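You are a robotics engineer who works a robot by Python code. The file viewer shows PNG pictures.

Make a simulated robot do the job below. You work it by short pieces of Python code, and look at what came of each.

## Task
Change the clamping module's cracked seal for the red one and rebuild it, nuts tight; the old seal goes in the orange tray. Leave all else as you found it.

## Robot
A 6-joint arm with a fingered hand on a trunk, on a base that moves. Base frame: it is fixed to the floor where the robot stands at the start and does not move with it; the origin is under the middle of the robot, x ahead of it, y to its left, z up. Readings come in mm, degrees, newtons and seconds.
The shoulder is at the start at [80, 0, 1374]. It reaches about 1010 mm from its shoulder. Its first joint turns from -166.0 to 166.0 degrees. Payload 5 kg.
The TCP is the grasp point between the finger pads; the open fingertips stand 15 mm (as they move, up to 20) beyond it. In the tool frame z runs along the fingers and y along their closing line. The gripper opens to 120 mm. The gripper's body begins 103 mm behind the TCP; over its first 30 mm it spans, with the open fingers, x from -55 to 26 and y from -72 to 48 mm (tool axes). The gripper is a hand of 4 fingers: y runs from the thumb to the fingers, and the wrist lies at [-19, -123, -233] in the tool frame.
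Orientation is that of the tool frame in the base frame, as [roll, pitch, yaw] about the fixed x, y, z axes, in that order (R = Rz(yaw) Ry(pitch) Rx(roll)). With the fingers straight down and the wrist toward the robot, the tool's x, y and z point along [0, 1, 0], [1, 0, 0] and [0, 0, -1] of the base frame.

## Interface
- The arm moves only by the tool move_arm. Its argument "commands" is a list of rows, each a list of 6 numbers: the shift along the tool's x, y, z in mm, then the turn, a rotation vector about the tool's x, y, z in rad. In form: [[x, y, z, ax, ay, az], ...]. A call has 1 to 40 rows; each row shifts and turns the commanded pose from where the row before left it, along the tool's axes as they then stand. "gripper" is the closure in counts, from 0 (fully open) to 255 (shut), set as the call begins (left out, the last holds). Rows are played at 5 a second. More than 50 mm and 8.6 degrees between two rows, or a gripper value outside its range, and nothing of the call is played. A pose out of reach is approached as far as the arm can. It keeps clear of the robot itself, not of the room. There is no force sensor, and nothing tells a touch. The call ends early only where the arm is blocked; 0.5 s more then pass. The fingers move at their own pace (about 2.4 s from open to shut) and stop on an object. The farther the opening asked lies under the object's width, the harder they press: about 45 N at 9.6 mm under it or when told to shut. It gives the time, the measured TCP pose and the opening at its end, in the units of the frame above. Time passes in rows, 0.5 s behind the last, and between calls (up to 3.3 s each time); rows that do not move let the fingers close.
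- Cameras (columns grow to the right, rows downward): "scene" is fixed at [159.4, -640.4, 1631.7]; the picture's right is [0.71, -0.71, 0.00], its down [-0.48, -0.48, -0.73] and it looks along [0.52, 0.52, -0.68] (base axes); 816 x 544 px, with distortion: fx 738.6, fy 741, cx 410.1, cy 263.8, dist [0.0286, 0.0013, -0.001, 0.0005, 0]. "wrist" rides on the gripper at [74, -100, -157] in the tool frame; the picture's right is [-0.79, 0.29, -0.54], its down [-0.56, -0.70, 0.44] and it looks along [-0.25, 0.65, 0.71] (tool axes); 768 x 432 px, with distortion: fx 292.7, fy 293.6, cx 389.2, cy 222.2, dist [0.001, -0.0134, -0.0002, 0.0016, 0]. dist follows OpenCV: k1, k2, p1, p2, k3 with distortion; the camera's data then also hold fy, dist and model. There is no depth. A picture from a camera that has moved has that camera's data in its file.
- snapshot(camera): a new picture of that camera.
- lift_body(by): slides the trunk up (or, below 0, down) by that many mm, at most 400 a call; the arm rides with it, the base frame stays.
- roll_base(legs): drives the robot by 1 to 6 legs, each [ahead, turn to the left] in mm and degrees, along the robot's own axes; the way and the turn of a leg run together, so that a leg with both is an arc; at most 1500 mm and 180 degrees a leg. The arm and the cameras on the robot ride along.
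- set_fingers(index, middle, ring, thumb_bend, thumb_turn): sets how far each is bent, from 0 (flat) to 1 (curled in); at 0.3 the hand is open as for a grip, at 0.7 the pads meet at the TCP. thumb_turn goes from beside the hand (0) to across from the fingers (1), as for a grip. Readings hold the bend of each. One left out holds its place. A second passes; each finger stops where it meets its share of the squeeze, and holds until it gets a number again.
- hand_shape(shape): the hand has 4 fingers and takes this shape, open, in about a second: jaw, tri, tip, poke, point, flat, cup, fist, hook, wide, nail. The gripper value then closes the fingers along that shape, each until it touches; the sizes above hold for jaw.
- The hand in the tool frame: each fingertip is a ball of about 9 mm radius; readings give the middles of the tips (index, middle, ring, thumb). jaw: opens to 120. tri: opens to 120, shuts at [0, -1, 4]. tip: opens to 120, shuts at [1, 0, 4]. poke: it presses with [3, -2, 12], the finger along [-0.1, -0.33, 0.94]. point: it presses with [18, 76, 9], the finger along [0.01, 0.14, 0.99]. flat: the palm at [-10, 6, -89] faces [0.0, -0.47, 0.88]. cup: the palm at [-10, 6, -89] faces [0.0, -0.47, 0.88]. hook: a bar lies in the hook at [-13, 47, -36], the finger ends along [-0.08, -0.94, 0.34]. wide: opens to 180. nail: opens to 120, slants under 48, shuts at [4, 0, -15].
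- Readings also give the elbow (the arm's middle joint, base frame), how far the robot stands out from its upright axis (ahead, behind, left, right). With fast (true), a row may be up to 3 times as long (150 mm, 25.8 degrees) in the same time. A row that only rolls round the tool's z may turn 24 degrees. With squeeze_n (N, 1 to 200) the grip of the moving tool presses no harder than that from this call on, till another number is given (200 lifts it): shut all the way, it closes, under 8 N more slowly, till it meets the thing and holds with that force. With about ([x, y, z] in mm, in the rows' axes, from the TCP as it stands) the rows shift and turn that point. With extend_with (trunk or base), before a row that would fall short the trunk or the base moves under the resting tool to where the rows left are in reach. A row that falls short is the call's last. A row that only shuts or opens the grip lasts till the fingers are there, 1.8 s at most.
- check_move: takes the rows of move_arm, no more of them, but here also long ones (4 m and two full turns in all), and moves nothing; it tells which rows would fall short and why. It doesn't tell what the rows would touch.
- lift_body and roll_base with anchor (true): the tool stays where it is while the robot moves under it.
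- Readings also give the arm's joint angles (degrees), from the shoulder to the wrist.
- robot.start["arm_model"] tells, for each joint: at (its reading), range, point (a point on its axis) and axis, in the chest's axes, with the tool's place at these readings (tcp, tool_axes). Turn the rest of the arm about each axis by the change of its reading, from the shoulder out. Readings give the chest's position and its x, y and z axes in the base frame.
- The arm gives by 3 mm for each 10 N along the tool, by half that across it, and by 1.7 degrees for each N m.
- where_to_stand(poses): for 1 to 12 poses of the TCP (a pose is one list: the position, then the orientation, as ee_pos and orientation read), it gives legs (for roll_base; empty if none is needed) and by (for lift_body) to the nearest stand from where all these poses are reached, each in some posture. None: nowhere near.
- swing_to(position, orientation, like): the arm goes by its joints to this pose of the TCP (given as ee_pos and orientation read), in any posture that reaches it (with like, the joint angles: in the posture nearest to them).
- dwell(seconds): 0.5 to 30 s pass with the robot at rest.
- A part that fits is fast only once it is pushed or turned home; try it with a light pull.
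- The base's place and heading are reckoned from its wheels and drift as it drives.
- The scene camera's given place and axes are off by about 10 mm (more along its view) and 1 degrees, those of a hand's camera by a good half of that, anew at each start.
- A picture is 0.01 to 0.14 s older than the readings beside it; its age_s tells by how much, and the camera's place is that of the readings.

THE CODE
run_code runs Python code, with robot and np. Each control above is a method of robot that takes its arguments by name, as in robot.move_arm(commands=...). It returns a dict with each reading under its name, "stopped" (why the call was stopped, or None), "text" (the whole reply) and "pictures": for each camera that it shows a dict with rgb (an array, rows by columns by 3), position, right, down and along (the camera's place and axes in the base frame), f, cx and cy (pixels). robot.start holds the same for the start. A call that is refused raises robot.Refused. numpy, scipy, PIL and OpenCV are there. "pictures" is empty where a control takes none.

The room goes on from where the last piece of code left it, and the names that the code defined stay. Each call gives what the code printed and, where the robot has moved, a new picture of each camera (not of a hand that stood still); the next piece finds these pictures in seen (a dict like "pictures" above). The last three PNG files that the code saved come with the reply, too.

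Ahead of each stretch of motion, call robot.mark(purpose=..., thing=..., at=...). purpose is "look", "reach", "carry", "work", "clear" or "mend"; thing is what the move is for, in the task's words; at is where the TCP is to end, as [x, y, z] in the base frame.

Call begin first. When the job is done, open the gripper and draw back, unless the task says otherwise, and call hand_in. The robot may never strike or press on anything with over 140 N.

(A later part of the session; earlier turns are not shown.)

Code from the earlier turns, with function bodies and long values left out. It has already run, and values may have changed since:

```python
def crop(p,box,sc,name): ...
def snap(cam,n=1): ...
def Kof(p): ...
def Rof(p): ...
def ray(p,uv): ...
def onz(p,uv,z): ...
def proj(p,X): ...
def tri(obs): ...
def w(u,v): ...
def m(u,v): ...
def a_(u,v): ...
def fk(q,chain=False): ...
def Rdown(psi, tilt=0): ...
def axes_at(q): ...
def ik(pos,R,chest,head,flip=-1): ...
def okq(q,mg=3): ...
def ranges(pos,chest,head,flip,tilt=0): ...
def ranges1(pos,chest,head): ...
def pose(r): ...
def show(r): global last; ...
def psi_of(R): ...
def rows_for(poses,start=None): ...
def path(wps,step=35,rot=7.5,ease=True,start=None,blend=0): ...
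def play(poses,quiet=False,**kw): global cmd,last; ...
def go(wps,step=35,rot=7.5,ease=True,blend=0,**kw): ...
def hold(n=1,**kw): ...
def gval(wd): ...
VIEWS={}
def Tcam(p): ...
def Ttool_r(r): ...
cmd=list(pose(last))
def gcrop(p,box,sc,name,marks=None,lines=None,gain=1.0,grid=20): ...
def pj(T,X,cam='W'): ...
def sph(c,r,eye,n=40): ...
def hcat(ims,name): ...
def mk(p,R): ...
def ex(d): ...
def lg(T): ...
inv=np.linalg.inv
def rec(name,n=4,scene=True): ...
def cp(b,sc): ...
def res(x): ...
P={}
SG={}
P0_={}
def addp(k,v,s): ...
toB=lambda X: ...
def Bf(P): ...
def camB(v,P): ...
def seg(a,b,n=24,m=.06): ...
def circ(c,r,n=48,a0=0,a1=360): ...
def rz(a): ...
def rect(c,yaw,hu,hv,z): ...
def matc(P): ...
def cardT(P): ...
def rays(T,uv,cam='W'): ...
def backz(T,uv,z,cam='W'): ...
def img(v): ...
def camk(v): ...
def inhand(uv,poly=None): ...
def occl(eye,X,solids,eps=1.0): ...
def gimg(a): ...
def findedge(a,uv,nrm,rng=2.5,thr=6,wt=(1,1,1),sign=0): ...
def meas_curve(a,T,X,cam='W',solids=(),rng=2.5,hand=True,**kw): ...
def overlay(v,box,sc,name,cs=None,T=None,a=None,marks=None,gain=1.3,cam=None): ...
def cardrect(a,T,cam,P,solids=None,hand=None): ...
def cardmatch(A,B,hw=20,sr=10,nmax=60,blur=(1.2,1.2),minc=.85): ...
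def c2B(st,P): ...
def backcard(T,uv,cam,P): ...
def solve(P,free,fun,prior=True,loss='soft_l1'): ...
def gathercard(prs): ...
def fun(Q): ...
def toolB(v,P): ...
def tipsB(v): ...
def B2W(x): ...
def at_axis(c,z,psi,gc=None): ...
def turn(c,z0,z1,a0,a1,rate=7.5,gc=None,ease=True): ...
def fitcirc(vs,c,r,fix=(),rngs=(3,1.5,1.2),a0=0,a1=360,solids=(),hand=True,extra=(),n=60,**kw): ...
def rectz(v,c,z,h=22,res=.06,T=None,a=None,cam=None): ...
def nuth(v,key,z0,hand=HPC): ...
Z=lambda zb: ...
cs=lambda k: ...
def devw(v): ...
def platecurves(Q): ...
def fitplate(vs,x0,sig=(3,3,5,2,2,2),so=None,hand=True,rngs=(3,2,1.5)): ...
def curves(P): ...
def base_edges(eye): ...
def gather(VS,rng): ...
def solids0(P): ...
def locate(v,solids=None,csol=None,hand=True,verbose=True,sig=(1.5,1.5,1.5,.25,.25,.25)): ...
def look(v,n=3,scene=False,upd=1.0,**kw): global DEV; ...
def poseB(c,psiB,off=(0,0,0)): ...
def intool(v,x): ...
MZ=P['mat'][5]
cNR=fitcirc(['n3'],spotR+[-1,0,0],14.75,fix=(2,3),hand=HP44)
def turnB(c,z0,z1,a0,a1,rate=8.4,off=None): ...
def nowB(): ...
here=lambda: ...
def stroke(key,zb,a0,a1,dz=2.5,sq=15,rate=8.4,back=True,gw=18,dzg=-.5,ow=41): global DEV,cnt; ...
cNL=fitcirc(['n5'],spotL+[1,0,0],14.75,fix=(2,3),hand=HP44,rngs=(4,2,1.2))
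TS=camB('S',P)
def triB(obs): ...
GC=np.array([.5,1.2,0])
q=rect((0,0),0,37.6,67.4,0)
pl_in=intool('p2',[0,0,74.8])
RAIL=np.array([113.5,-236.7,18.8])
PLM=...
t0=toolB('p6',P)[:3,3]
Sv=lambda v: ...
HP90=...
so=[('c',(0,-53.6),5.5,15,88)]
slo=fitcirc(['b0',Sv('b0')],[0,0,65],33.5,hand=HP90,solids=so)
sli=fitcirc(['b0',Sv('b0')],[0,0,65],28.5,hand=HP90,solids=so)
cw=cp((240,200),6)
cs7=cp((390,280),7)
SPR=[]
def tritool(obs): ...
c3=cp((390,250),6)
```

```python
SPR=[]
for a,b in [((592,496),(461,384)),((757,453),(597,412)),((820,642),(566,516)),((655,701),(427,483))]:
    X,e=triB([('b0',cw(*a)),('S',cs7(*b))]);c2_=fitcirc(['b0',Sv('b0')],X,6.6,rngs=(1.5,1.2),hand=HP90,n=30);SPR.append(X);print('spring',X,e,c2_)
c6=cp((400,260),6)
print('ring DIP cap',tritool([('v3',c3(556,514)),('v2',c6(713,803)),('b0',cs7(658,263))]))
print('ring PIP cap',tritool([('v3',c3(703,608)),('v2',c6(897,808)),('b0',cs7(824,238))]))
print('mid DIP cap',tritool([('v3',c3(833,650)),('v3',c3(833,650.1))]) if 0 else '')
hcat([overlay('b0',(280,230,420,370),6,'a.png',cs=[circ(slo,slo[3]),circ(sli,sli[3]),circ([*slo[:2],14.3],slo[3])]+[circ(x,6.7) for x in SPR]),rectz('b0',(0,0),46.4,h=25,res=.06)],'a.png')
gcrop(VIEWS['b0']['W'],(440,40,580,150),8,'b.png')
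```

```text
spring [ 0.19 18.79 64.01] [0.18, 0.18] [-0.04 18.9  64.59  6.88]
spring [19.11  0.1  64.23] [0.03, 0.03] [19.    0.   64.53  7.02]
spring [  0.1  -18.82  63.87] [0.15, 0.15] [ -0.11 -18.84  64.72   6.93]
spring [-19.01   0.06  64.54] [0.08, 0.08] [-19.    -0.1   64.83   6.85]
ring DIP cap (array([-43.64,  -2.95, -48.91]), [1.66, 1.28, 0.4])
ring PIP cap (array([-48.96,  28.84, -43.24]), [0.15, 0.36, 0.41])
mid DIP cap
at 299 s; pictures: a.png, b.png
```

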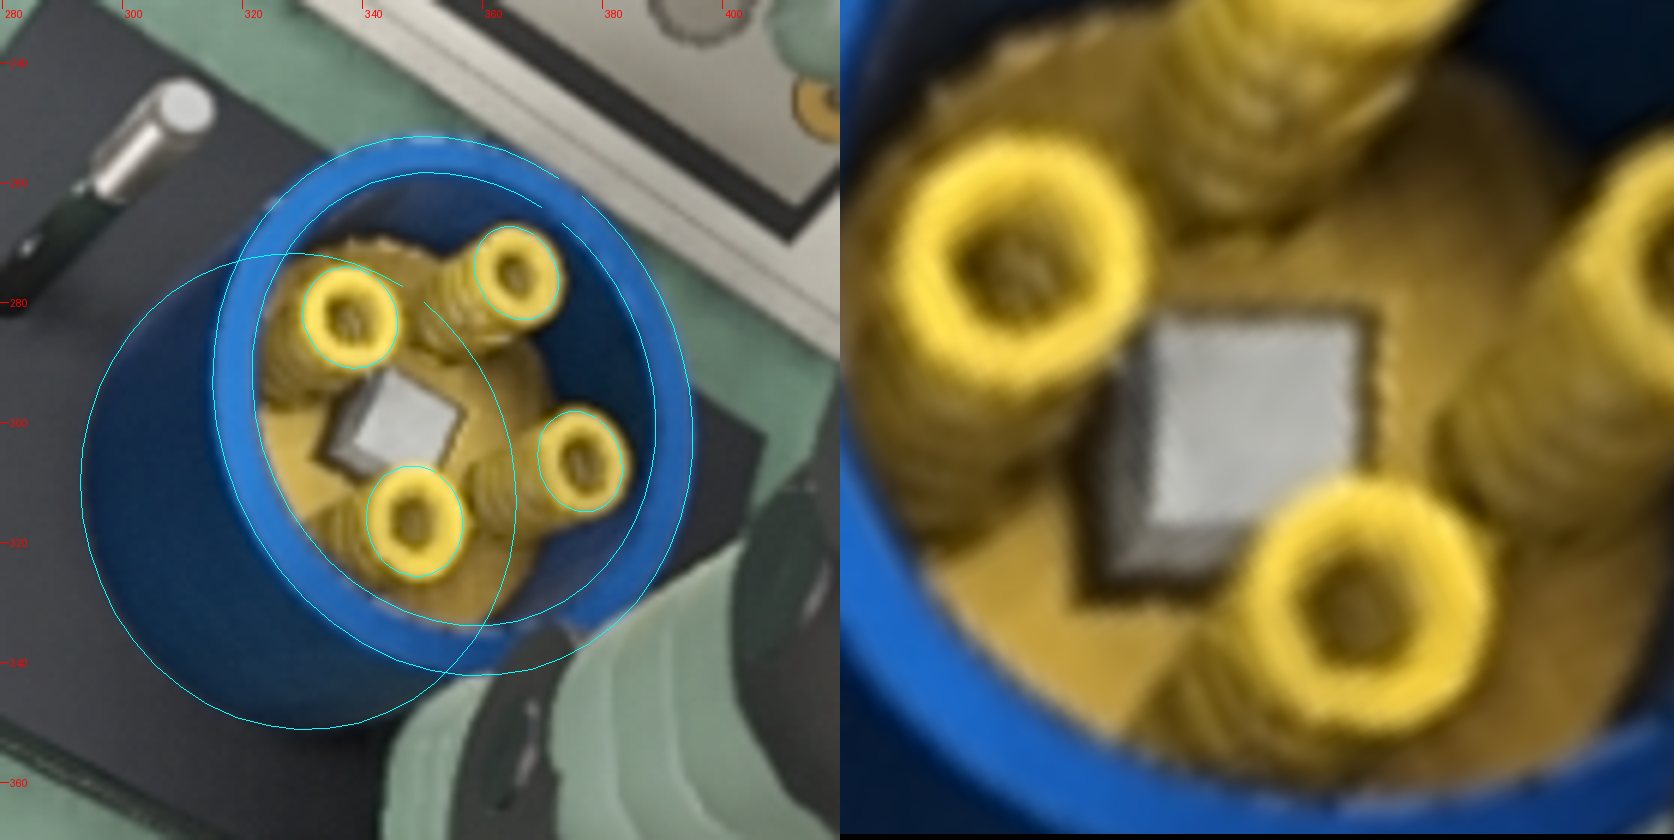

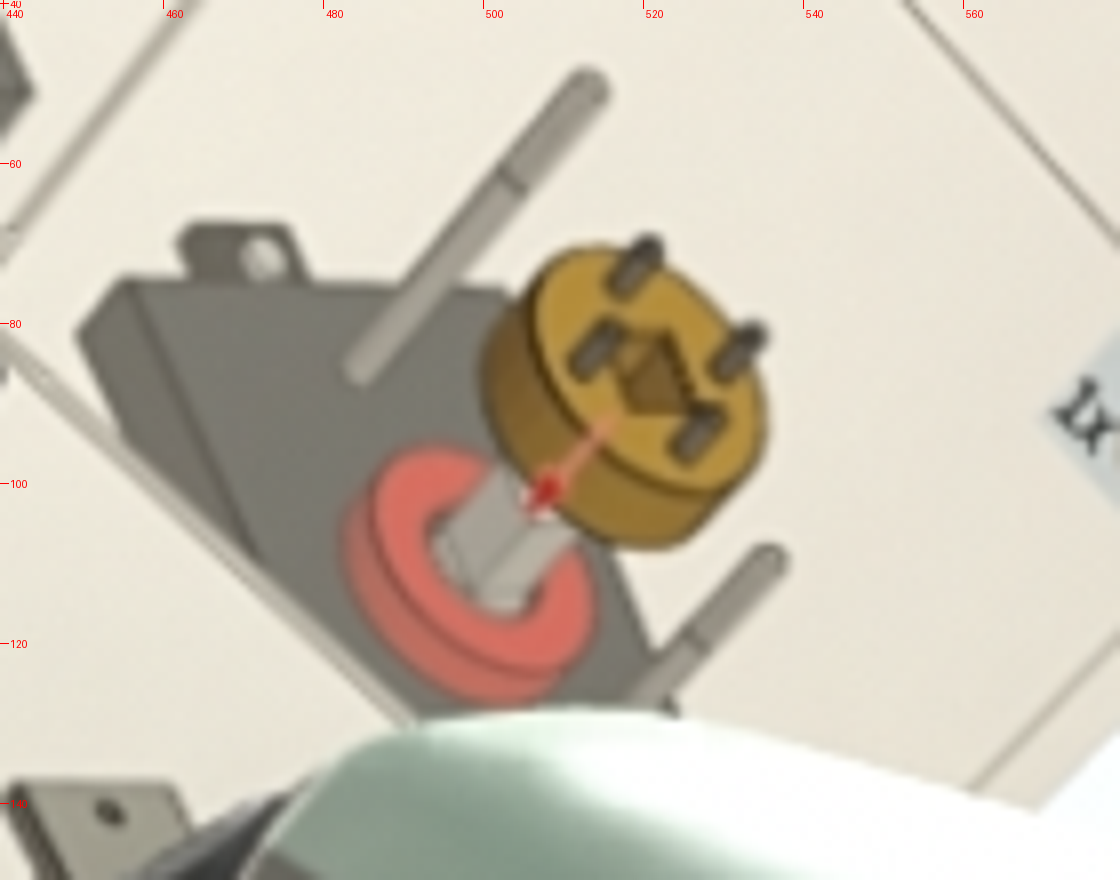

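```python
GS=np.array([.3,.4,0])
go([(*poseB([0,0.2,80],0,GS),16),(*poseB([0,0.2,55],0,GS),9)],gripper=gval(86))
look('b1',n=2);print(intool('b1',[0,.2,65]))
hold(1,gripper=gval(58),squeeze_n=15)
look('b2',n=2,upd=0);sl_in=intool('b2',[0,.2,65]);print(sl_in)
robot.mark(purpose='carry',thing='blue sleeve',at=[float(x) for x in B2W([15,-190,52])])
go([(cmd[0]+[0,0,30],cmd[1])],step=5)
look('b3',scene=True,upd=0)
gcrop(VIEWS['b3']['W'],(280,200,460,380),6,'a.png',gain=1.5)
gcrop(VIEWS['b3']['S'],(390,280,540,440),7,'b.png',gain=1.5)
```

```text
t 300.7 pos [ 677.5 -237.1  875.4] psi -16.5 dpos [-7.   -5.13 -4.72] drot [0.08 0.23 0.13] w 87.4 tips [[11.5, 52.1, 5.6], [-10.4, 52.0, 5.1], [-32.7, -9.1, -65.3], [0.6, -52.8, 3.6]] q [-7.8, -1.4, 0.0, 93.7, 4.1, -55.6, -7.0] chest [142.3, -39.0, 1543.8]
b1 dev [-9.02 -4.71 -3.52] [ 0.11  0.   -0.04] vs reading [-0.18 -2.06 -1.2 ] sd [0.05 0.05 0.1 ] n 99 61 med 0.06 TCP_B [ 2.04 -2.03 54.09]
[  2.23  -2.06 -10.91]
t 302.2 pos [ 677.2 -237.2  875.3] psi -16.5 dpos [-7.3  -5.23 -4.82] drot [-0.02  0.26  0.13] w 61.9 tips [[10.5, 39.1, 5.4], [-11.2, 37.7, 3.3], [-32.5, -8.6, -72.1], [0.3, -44.1, 3.9]] q [-7.8, -1.5, 0.0, 93.7, 4.1, -55.6, -7.0] chest [142.3, -39.0, 1543.8]
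b2 dev [-9.26 -4.87 -3.52] [ 0.05 -0.03 -0.03] vs reading [-0.22 -1.98 -1.29] sd [0.05 0.05 0.1 ] n 99 61 med 0.06 TCP_B [ 1.86 -2.25 54.08]
[  2.44  -1.87 -10.92]
t 304.1 pos [ 675.5 -235.6  907.5] psi -16.5 dpos [-9.   -3.63 -2.62] drot [-0.05  0.16  0.13] w 61.5 tips [[10.5, 39.1, 5.4], [-11.2, 37.7, 3.3], [-32.9, -4.4, -77.5], [0.3, -44.1, 3.9]] q [-8.0, -1.6, 0.0, 99.1, 3.8, -60.8, -6.4] chest [142.3, -39.0, 1543.8]
b3 dev [-8.93 -3.82 -2.81] [-0.03 -0.   -0.05] vs reading [-0.16  0.12  0.2 ] sd [0.06 0.06 0.12] n 107 66 med 0.05 TCP_B [ 1.84 -1.15 84.8 ]
at 304 s; pictures: scene, wrist, a.png, b.png
```

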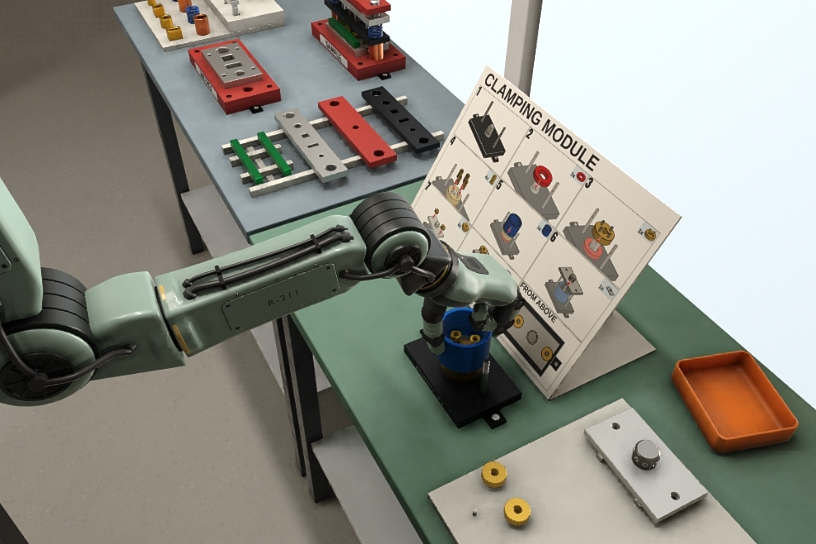

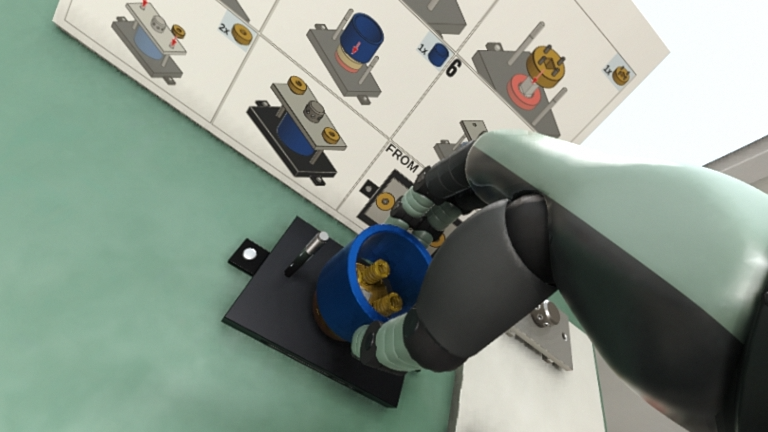

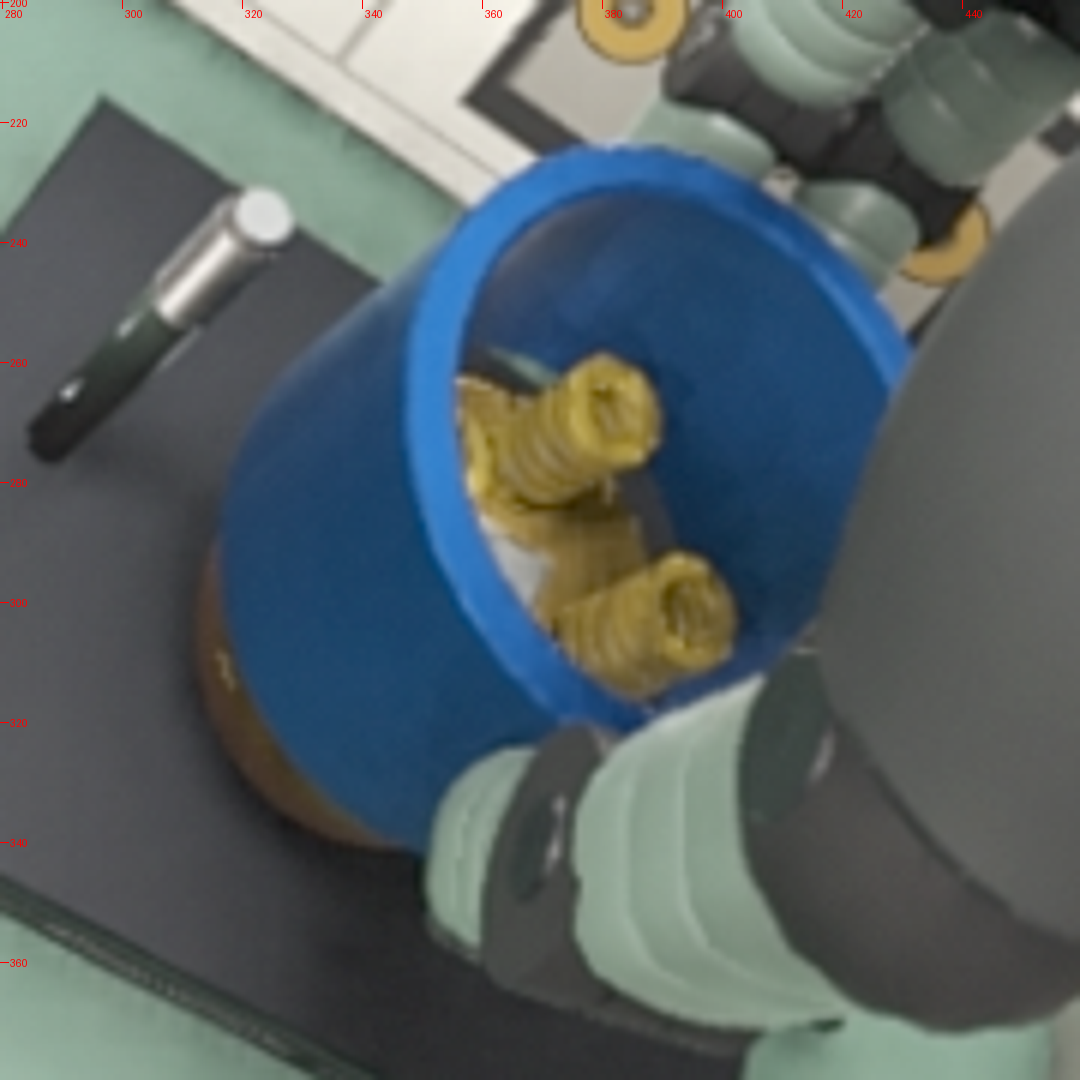

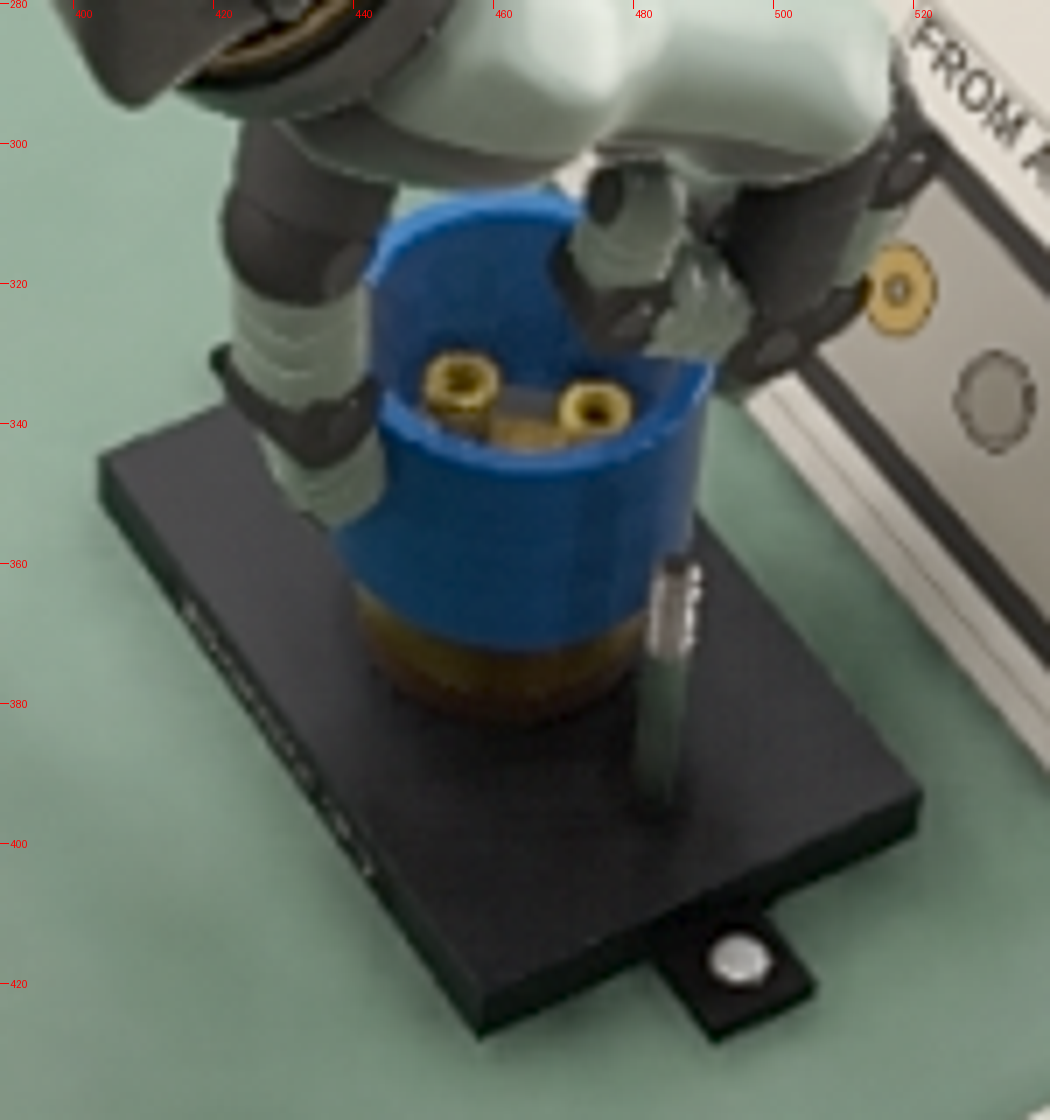

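```python
DEV=devw('b3')
spotS=np.array([15,-190,MZ+50.8])
p_,_=nowB()
go([(*poseB(p_+[0,0,28],0),10),(*poseB(p_+[0,0,58],0),22),poseB([8,-110,150],0,sl_in),poseB([15,-185,112],0,sl_in),(*poseB(spotS+[0,0,6],0,sl_in),16)],blend=.7)
SOL=[('b',(113,-237),42,72,18,30),('c',(0,0),31,15,66),('c',cNL,17,10,27),('c',cNR,17,10,27),('c',(0,53.6),6,15,88),('c',(0,-53.6),6,15,88),('c',spotS,39,10,72)]
look('b4',scene=True)
gcrop(VIEWS['b4']['W'],(100,0,460,380),3,'a.png',gain=1.5)
```

```text
t 307.3 pos [ 636.4 -425.7  877.1] psi -16.5 dpos [-7.74 -6.14 -4.68] drot [0.08 0.23 0.13] w 61.2 tips [[10.5, 39.1, 5.4], [-11.2, 37.7, 3.3], [-32.9, -4.4, -77.5], [0.3, -44.1, 3.9]] q [17.2, 9.5, 0.0, 80.8, 20.9, -59.3, -36.6] chest [142.4, -39.3, 1543.8]
b4 dev [-8.46 -3.63 -3.96] [ 0.15  0.06 -0.1 ] vs reading [ 2.2  -1.41 -0.72] sd [0.04 0.13 0.12] n 45 74 med 0.07 TCP_B [  17.26 -192.12   55.3 ]
at 307 s; pictures: scene, wrist, a.png
```

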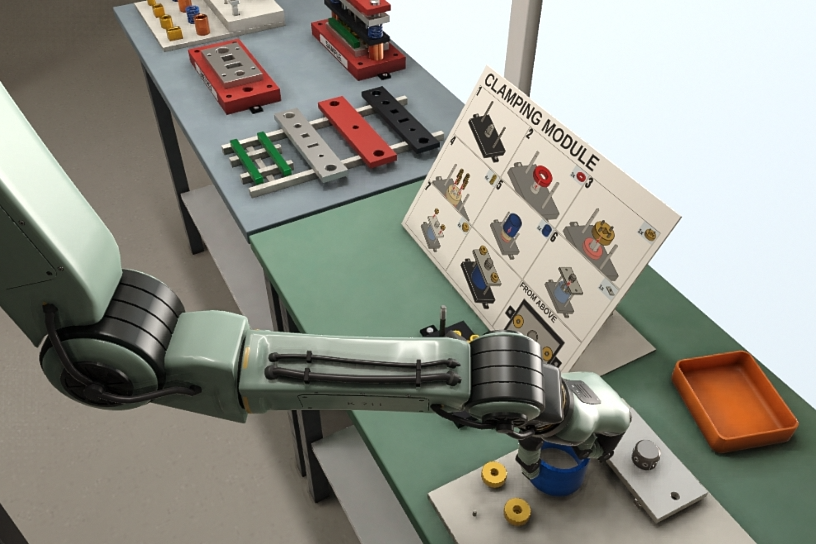

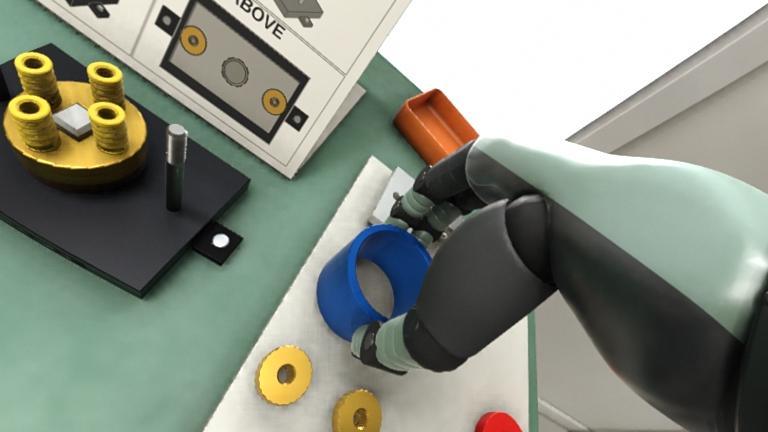

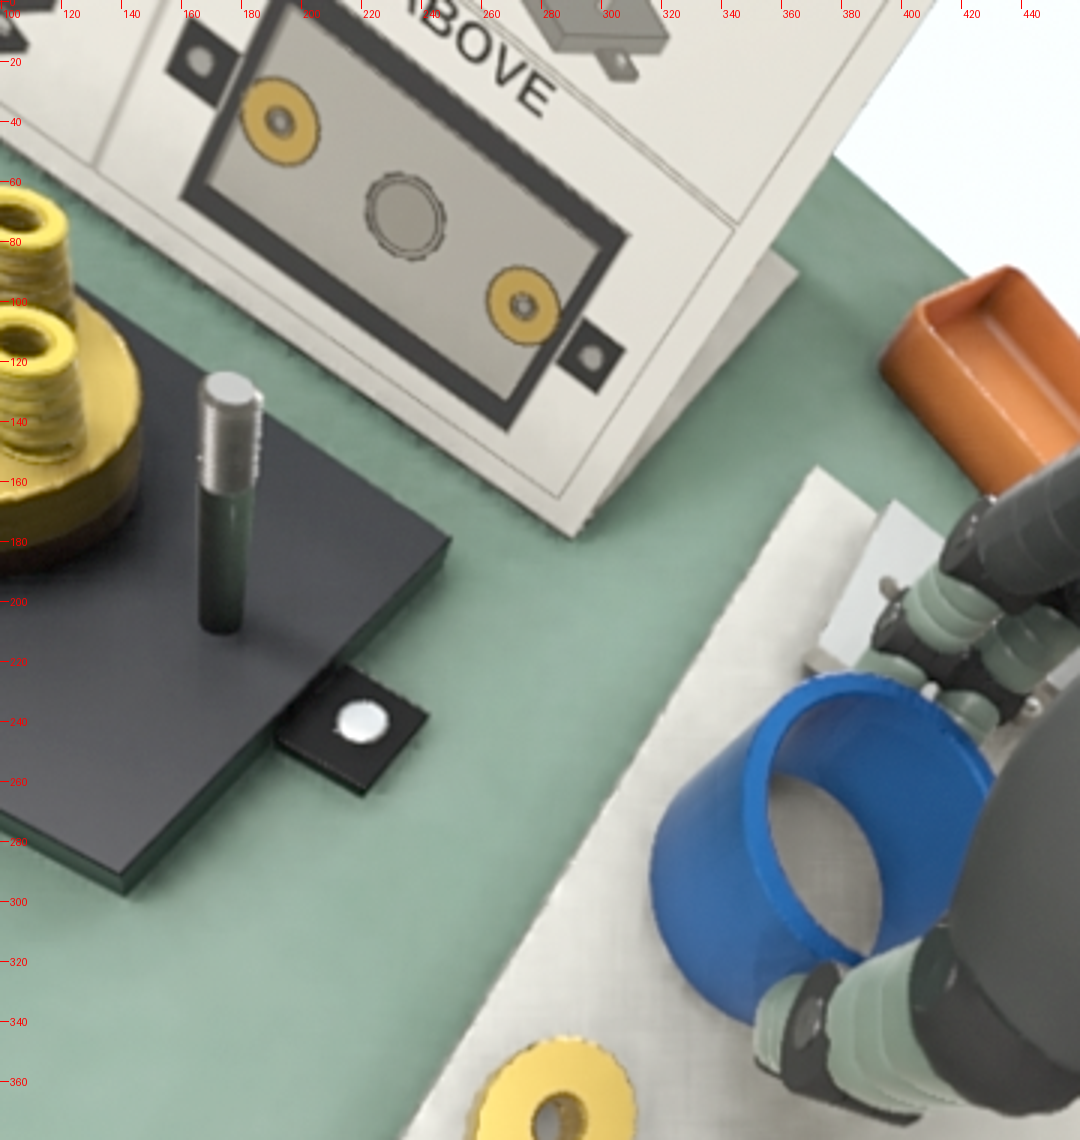

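```python
def fitbody(vs,x0,shape,sig=(4,4,4,4,4,.01),rngs=(4,2,1.3),solids=(),hand=True,**kw):
    """shape(T_cam_in_body, view index) -> list of curves in the body frame"""
    Q={'o':np.array(x0,float)};P0_['o']=Q['o'].copy();SG['o']=np.array(sig,float)
    vs=[(img(v),camB(v,P),camk(v)) if isinstance(v,str) else v for v in vs]
    tf=lambda T,X:X@T[:3,:3].T+T[:3,3]
    for rng in rngs:
        To=ex(Q['o']);E=[]
        for j,(a,T,cam) in enumerate(vs):
            for X in shape((inv(To)@T)[:3,3],j):
                i,q,n=meas_curve(a,T,tf(To,X),cam,solids,rng,hand,**kw)
                if len(i): E.append((T,cam,X[i],q,n,j))
        def f(Q):
            To=ex(Q['o']);return [((pj(T,tf(To,X),cam)-q)*n).sum(1)/.35 for T,cam,X,q,n,j in E]
        sd,s=solve(Q,['o'],f)
    fitbody.E=E;fitbody.info=([len(e[2]) for e in E],round(float(np.median(abs(s.fun))*.35),2),sd['o'])
    fitbody.cs=lambda j=0:[tf(ex(Q['o']),X) for X in shape((inv(ex(Q['o']))@vs[j][1])[:3,3],j)]
    return Q['o']
def arcs(eye,r,z,near=True,half=75,n=30):
    a=np.degrees(np.arctan2(eye[1],eye[0]))+(0 if near else 180);return circ([0,0,z],r,n,a-half,a+half)
def sides(eye,r,z0,z1,n=10):
    a=np.arctan2(eye[1],eye[0]);d=np.arccos(min(1,r/np.hypot(*eye[:2])))
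    return [seg([r*np.cos(a+s*d),r*np.sin(a+s*d),z0],[r*np.cos(a+s*d),r*np.sin(a+s*d),z1],n) for s in (1,-1)]
def sleeve_shape(eye,j): return [circ([0,0,0],35.5,60),circ([0,0,0],30,60),arcs(eye,35.5,-50.8,half=65)]+sides(eye,35.5,-46,-5)
HP70=np.array([[382,222],[388,200],[405,165],[470,125],[520,118],[770,160],[770,440],[640,440],[545,300],[470,380],[400,385],[346,362],[347,328],[375,316],[408,308],[418,280],[428,255],[430,240],[412,226],[395,218]],np.float32)
t0=toolB('b4',P);o=fitbody(['b4'],[*(t0@np.r_[sl_in,1])[:3],0,0,0],sleeve_shape,hand=HP70);print('sleeve',o,fitbody.info,intool('b4',o[:3]))
im1=overlay('b4',(300,205,450,355),5.5,'a.png',cs=fitbody.cs())
so=[('c',x,8,41,66) for x in SPR]
pt=fitcirc(['b4'],[0,0,40.3],29,fix=(0,1),solids=so);print('piston top',pt,fitcirc.info)
im2=overlay('b4',(0,40,200,220),4.6,'a.png',cs=[circ(pt,pt[3]),circ([0,0,24.3],pt[3]),circ([0,0,14.3],pt[3]),circ([0,-53.6,86.8],3),circ([0,-53.6,14.3],4)],gain=2)
hcat([im1,im2],'a.png')
```

```text
sleeve [  17.02 -189.07   65.48   -0.89   -0.15    0.  ] ([27, 27, 24, 10], 0.16, array([0.15, 0.07, 0.23, 0.11, 0.13, 0.01])) [  3.06  -0.27 -10.18]
piston top [ 0.   -0.   41.32 28.57] (37, 0.2, array([0.  , 0.  , 0.07, 0.04]))
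at 307 s; pictures: a.png
```

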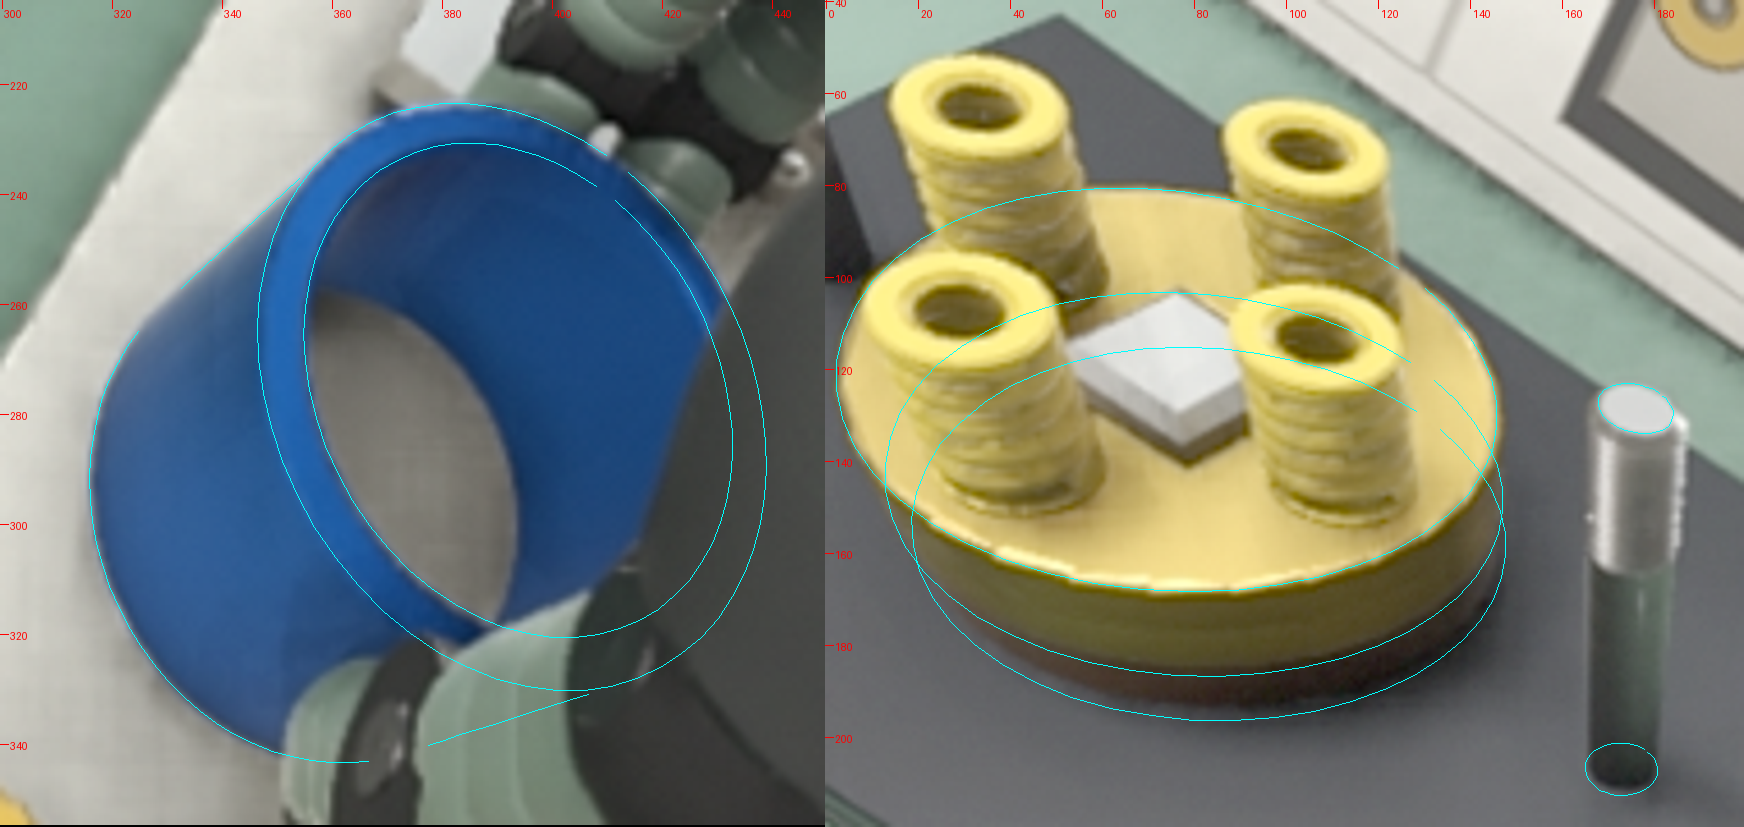

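```python
go([(cmd[0]-[0,0,4.4],cmd[1])],step=3)
robot.mark(purpose='clear',thing='blue sleeve',at=[float(x) for x in cmd[0]+[0,0,50]])
hold(1,gripper=gval(86))
look('b5',scene=True)
SLM=fitbody(['b5'],[17,-189,61.3,0,0,0],sleeve_shape,sig=(4,4,.3,.1,.1,.01),hand=HP70);print('sleeve on mat',SLM,fitbody.info)
robot.mark(purpose='reach',thing='brass spring seat',at=[float(x) for x in B2W([0,0,37])])
t0=toolB('b5',P)[:3,3];GP=np.array([.3,.3,0])
go([(*poseB(t0+[0,0,38],0),18),poseB([10,-150,122],10),poseB([0,-25,128],40),(*poseB([0,0,106],42,GP),16),(*poseB([0,0,80],42,GP),13)],blend=.6)
SOL=[('b',(113,-237),42,72,18,30),('c',(0,0),31,15,66),('c',cNL,17,10,27),('c',cNR,17,10,27),('c',(0,53.6),6,15,88),('c',(0,-53.6),6,15,88),('c',SLM[:2],38,10,63)]
look('q0',scene=True)
overlay('q0',(260,210,440,400),5.5,'a.png',cs=[circ([0,0,41.3],28.6),circ([0,0,25.3],28.6),circ([0,-53.6,86.8],3),circ([0,53.6,86.8],3)],gain=1.6)
```

```text
t 308.1 pos [ 635.7 -424.7  872.2] psi -16.5 dpos [-8.44 -5.14 -5.18] drot [-0.02  0.26  0.13] w 61.2 tips [[10.5, 39.1, 5.4], [-11.2, 37.7, 3.3], [-32.9, -4.4, -77.5], [0.3, -44.1, 3.9]] q [17.2, 9.6, 0.0, 79.9, 21.0, -58.5, -36.9] chest [142.3, -39.1, 1543.8]
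t 309.7 pos [ 636.1 -423.7  873.6] psi -16.5 dpos [-8.04 -4.14 -3.78] drot [-0.05  0.16  0.13] w 87.4 tips [[10.4, 52.1, 4.8], [-11.1, 52.0, 5.6], [-33.5, -9.0, -65.8], [0.1, -53.6, 4.5]] q [17.2, 9.6, 0.0, 80.1, 21.0, -58.6, -36.9] chest [142.2, -39.0, 1543.8]
b5 dev [-8.29 -3.48 -3.09] [ 0.1  -0.   -0.06] vs reading [ 0.56 -0.43 -0.69] sd [0.04 0.13 0.11] n 41 75 med 0.09 TCP_B [  17.39 -191.93   51.77]
sleeve on mat [  16.83 -188.84   60.59   -0.27   -0.14   -0.  ] ([26, 26, 24, 10], 0.23, array([0.12, 0.06, 0.18, 0.07, 0.08, 0.01]))
t 312.8 pos [ 673.  -234.7  902. ] psi 25.1 dpos [-9.28 -3.61 -3.59] drot [ 0.13  0.12 -0.27] w 87.1 tips [[10.4, 52.1, 4.8], [-11.1, 52.0, 5.6], [-33.1, -8.1, -65.3], [0.0, -53.1, 3.7]] q [1.9, 6.2, 0.0, 89.2, 31.4, -75.9, -59.6] chest [142.1, -38.8, 1543.8]
q0 dev [-9.58 -4.   -2.77] [0.04 0.22 0.23] vs reading [-0.22 -0.44 -0.82] sd [0.07 0.06 0.14] n 69 67 med 0.05 TCP_B [-1.11 -1.29 80.31]
at 313 s; pictures: scene, wrist, a.png
```

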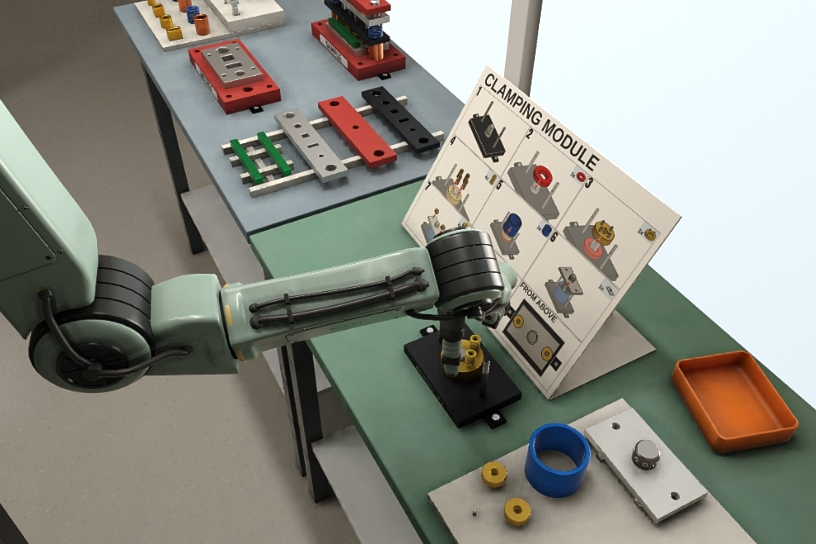

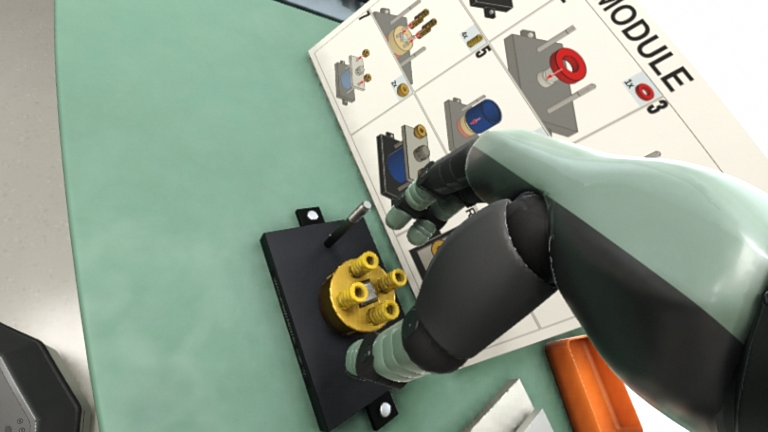

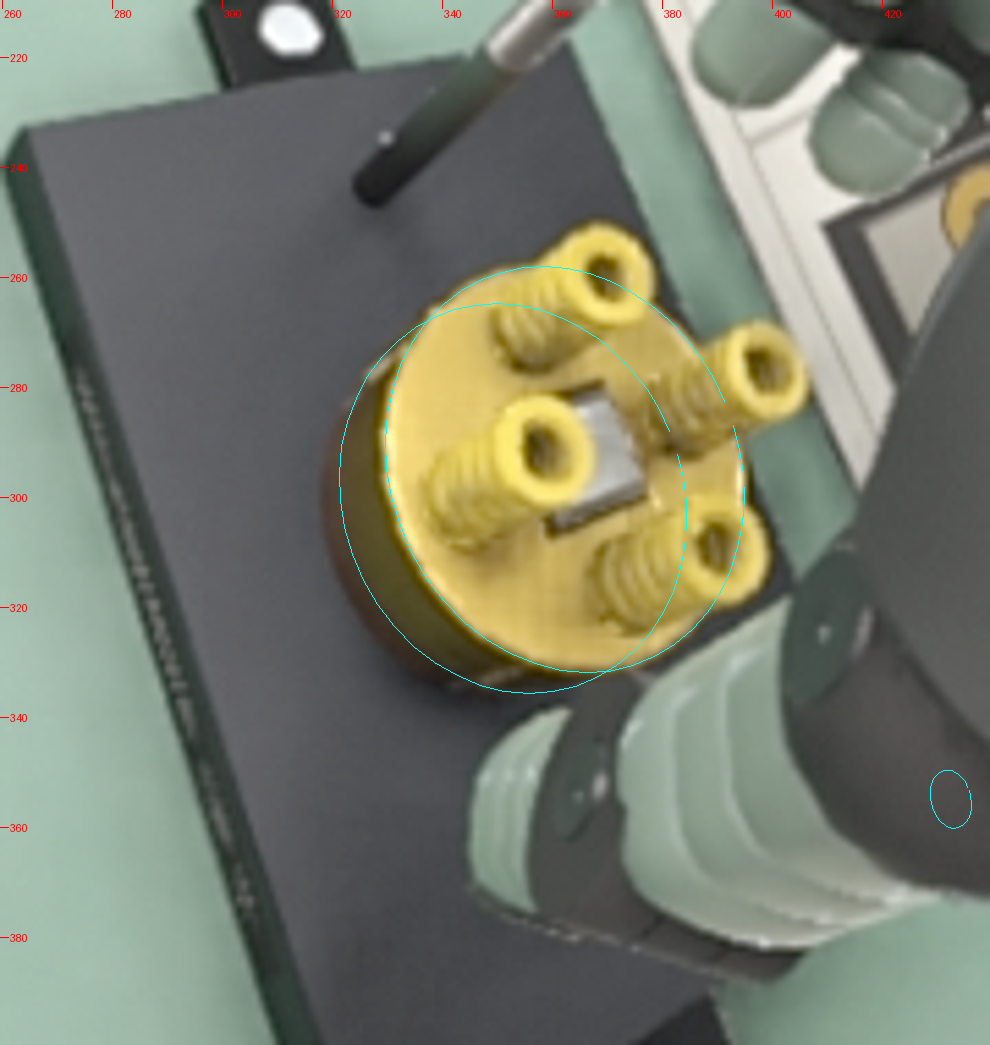

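```python
go([poseB([0,0,47],42,GP)],step=12,gripper=gval(74))
look('q1',n=2)
go([poseB([0,0,37.6],42,GP)],step=6)
look('q2',n=3);print(intool('q2',[0,0,41.3]))
hold(1,gripper=gval(44),squeeze_n=20)
look('q3',n=3,upd=0);pi_in=intool('q3',[0,0,41.3]);print(pi_in)
robot.mark(purpose='carry',thing='brass spring seat',at=[float(x) for x in B2W([5,-272,23])])
go([(cmd[0]+[0,0,8],cmd[1])],step=3)
look('q4',scene=True,upd=0)
hcat([gcrop(VIEWS[k]['W'],(320,200,460,350),6,'a.png',gain=1.5) for k in ('q3','q4')],'a.png')
gcrop(VIEWS['q4']['S'],(410,310,520,420),8,'b.png',gain=1.6)
```

```text
t 314.1 pos [ 675.6 -233.5  869.3] psi 25.1 dpos [-7.94 -2.94 -2.98] drot [ 0.13  0.12 -0.27] w 75.2 tips [[10.8, 46.1, 5.4], [-11.8, 46.4, 5.0], [-33.0, -8.0, -64.9], [-0.3, -47.9, 4.4]] q [1.7, 6.8, 0.0, 82.9, 32.2, -70.8, -62.6] chest [142.1, -38.9, 1543.8]
q1 dev [-8.66 -4.1  -2.86] [0.08 0.21 0.28] vs reading [-0.74 -1.15 -0.12] sd [0.06 0.06 0.11] n 69 62 med 0.06 TCP_B [ 0.89 -0.26 46.91]
t 315.1 pos [ 673.8 -234.4  859.9] psi 25.1 dpos [-8.8  -3.94 -3.07] drot [ 0.13  0.12 -0.27] w 74.6 tips [[10.8, 46.1, 5.4], [-11.8, 46.4, 5.0], [-33.0, -8.0, -64.9], [0.0, -47.3, 4.5]] q [1.8, 6.9, 0.0, 81.2, 32.6, -69.6, -63.6] chest [142.1, -39.0, 1543.8]
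q2 dev [-8.19 -5.04 -2.48] [0.01 0.15 0.27] vs reading [-1.26  0.08 -0.59] sd [0.06 0.06 0.1 ] n 69 62 med 0.07 TCP_B [ 0.7  -1.19 37.98]
[ 1.36  0.27 -3.32]
t 316.6 pos [ 673.9 -234.2  859.4] psi 25.1 dpos [-8.7  -3.74 -3.57] drot [ 0.17  0.03 -0.27] w 49.2 tips [[11.9, 33.8, 4.8], [-11.4, 32.2, 4.0], [-33.6, -7.7, -72.3], [0.5, -36.7, 2.4]] q [1.8, 6.9, 0.0, 81.2, 32.7, -69.5, -63.7] chest [142.3, -39.0, 1543.8]
q3 dev [-8.26 -4.8  -2.87] [-0.04  0.17  0.31] vs reading [-1.15 -0.05 -0.7 ] sd [0.06 0.06 0.1 ] n 69 63 med 0.08 TCP_B [ 0.56 -0.98 37.59]
[ 1.12  0.24 -3.7 ]
t 317.7 pos [ 673.2 -233.   866.1] psi 25.1 dpos [-9.4  -2.54 -4.87] drot [ 0.13  0.12 -0.27] w 47.4 tips [[11.9, 33.8, 4.8], [-11.4, 32.2, 4.0], [-32.7, -4.7, -77.5], [-1.2, -35.9, 4.1]] q [1.7, 6.6, 0.0, 82.7, 32.3, -70.6, -62.8] chest [143.0, -39.6, 1542.8]
q4 dev [-8.51 -4.09 -3.85] [0.07 0.2  0.29] vs reading [-1.79  0.15 -1.02] sd [0.06 0.05 0.11] n 69 63 med 0.07 TCP_B [ 0.12 -0.38 44.61]
at 318 s; pictures: scene, wrist, a.png, b.png
```

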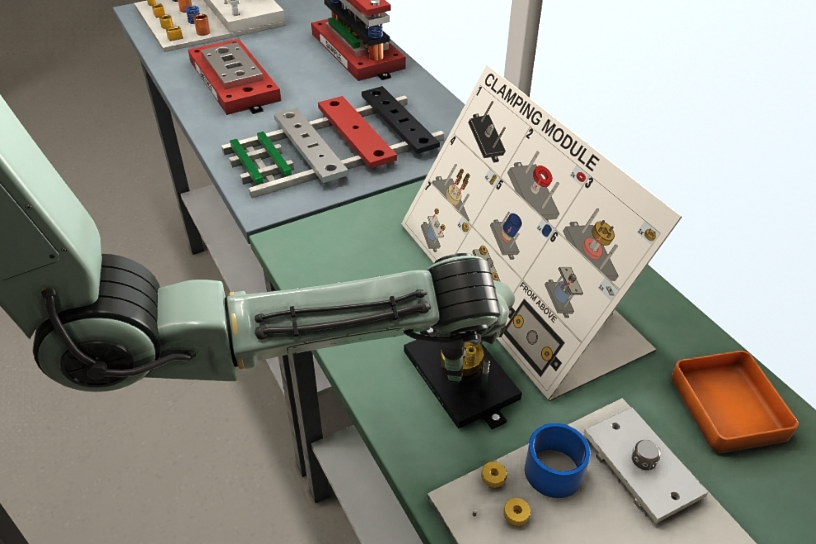

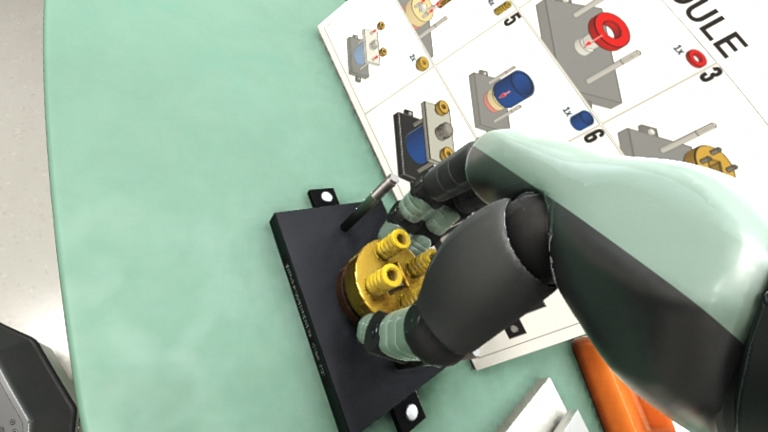

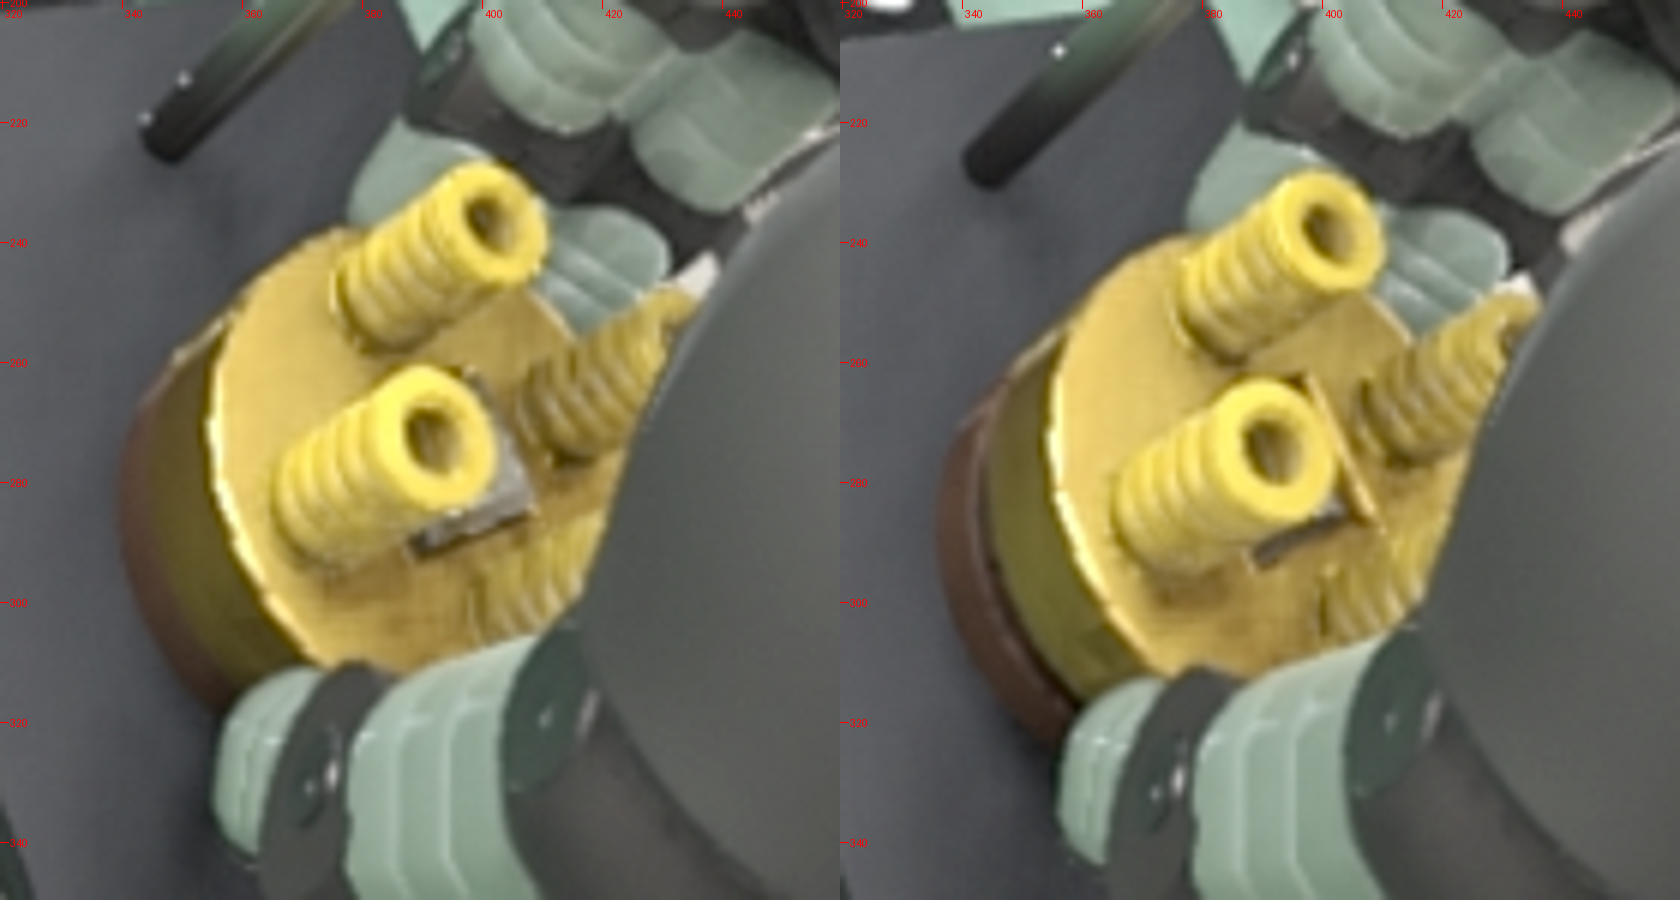

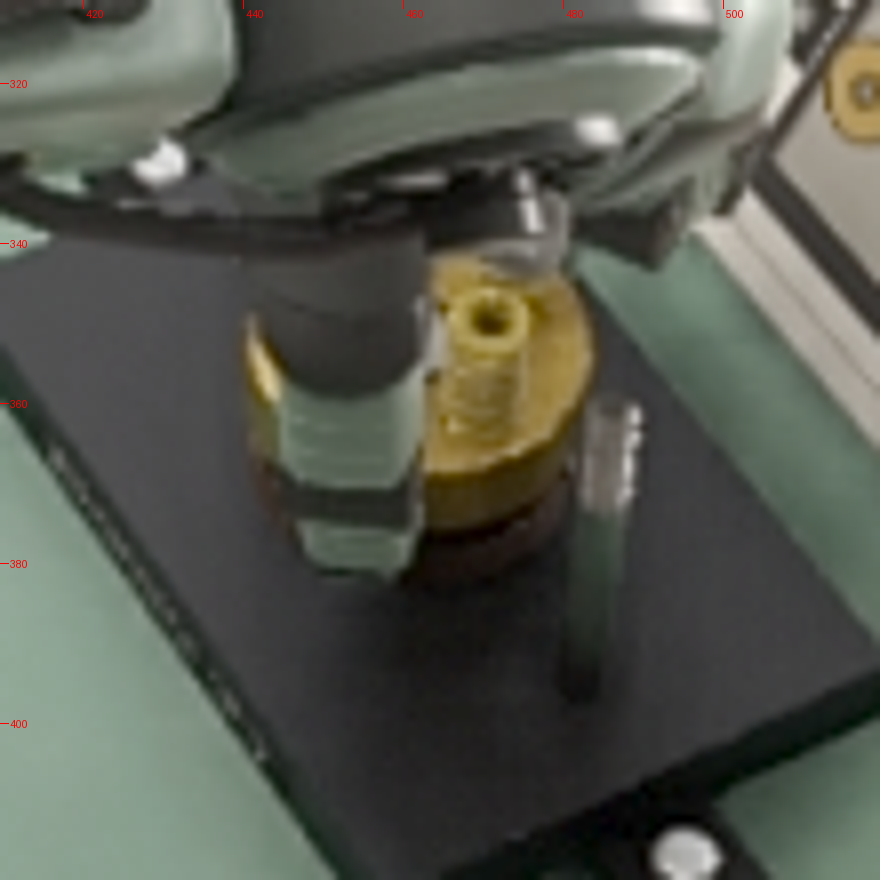

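```python
DEV=devw('q4')
spotP=np.array([5,-272,MZ+16])
go([(*poseB([0,0,68],42,pi_in),4),(*poseB([0,0,100],42,pi_in),12),(*poseB([0,-10,122],40,pi_in),18),poseB([2,-180,118],14,pi_in),poseB([5,-268,100],0,pi_in),(*poseB(spotP+[0,0,7],0,pi_in),16)],step=28,rot=6,blend=.8)
SOL=[('b',(113,-237),42,72,18,30),('c',(0,0),29,15,47),('c',cNL,17,10,27),('c',cNR,17,10,27),('c',(0,53.6),6,15,88),('c',(0,-53.6),6,15,88),('c',SLM[:2],38,10,63),('c',spotP,31,10,60)]
look('q5',scene=True)
gcrop(VIEWS['q5']['W'],(320,200,460,350),6,'a.png',gain=1.5)
gcrop(VIEWS['q5']['S'],(400,290,530,420),8,'b.png',gain=1.8)
```

```text
t 323.0 pos [ 600.1 -496.9  852.7] psi -16.8 dpos [-8.9  -3.77 -3.55] drot [-0.05  0.16 -0.17] w 47.1 tips [[11.9, 33.8, 4.8], [-11.4, 32.6, 5.2], [-32.7, -4.7, -77.5], [0.1, -35.4, 4.0]] q [26.2, 15.5, 0.0, 68.3, 27.1, -56.9, -49.1] chest [142.8, -39.9, 1542.8]
q5 dev [-8.92 -2.19 -2.92] [0.1  0.03 0.16] vs reading [ 1.51 -0.47 -0.63] sd [0.09 0.44 0.11] n 6 55 med 0.12 TCP_B [   3.82 -271.42   30.79]
at 323 s; pictures: scene, wrist, a.png, b.png
```

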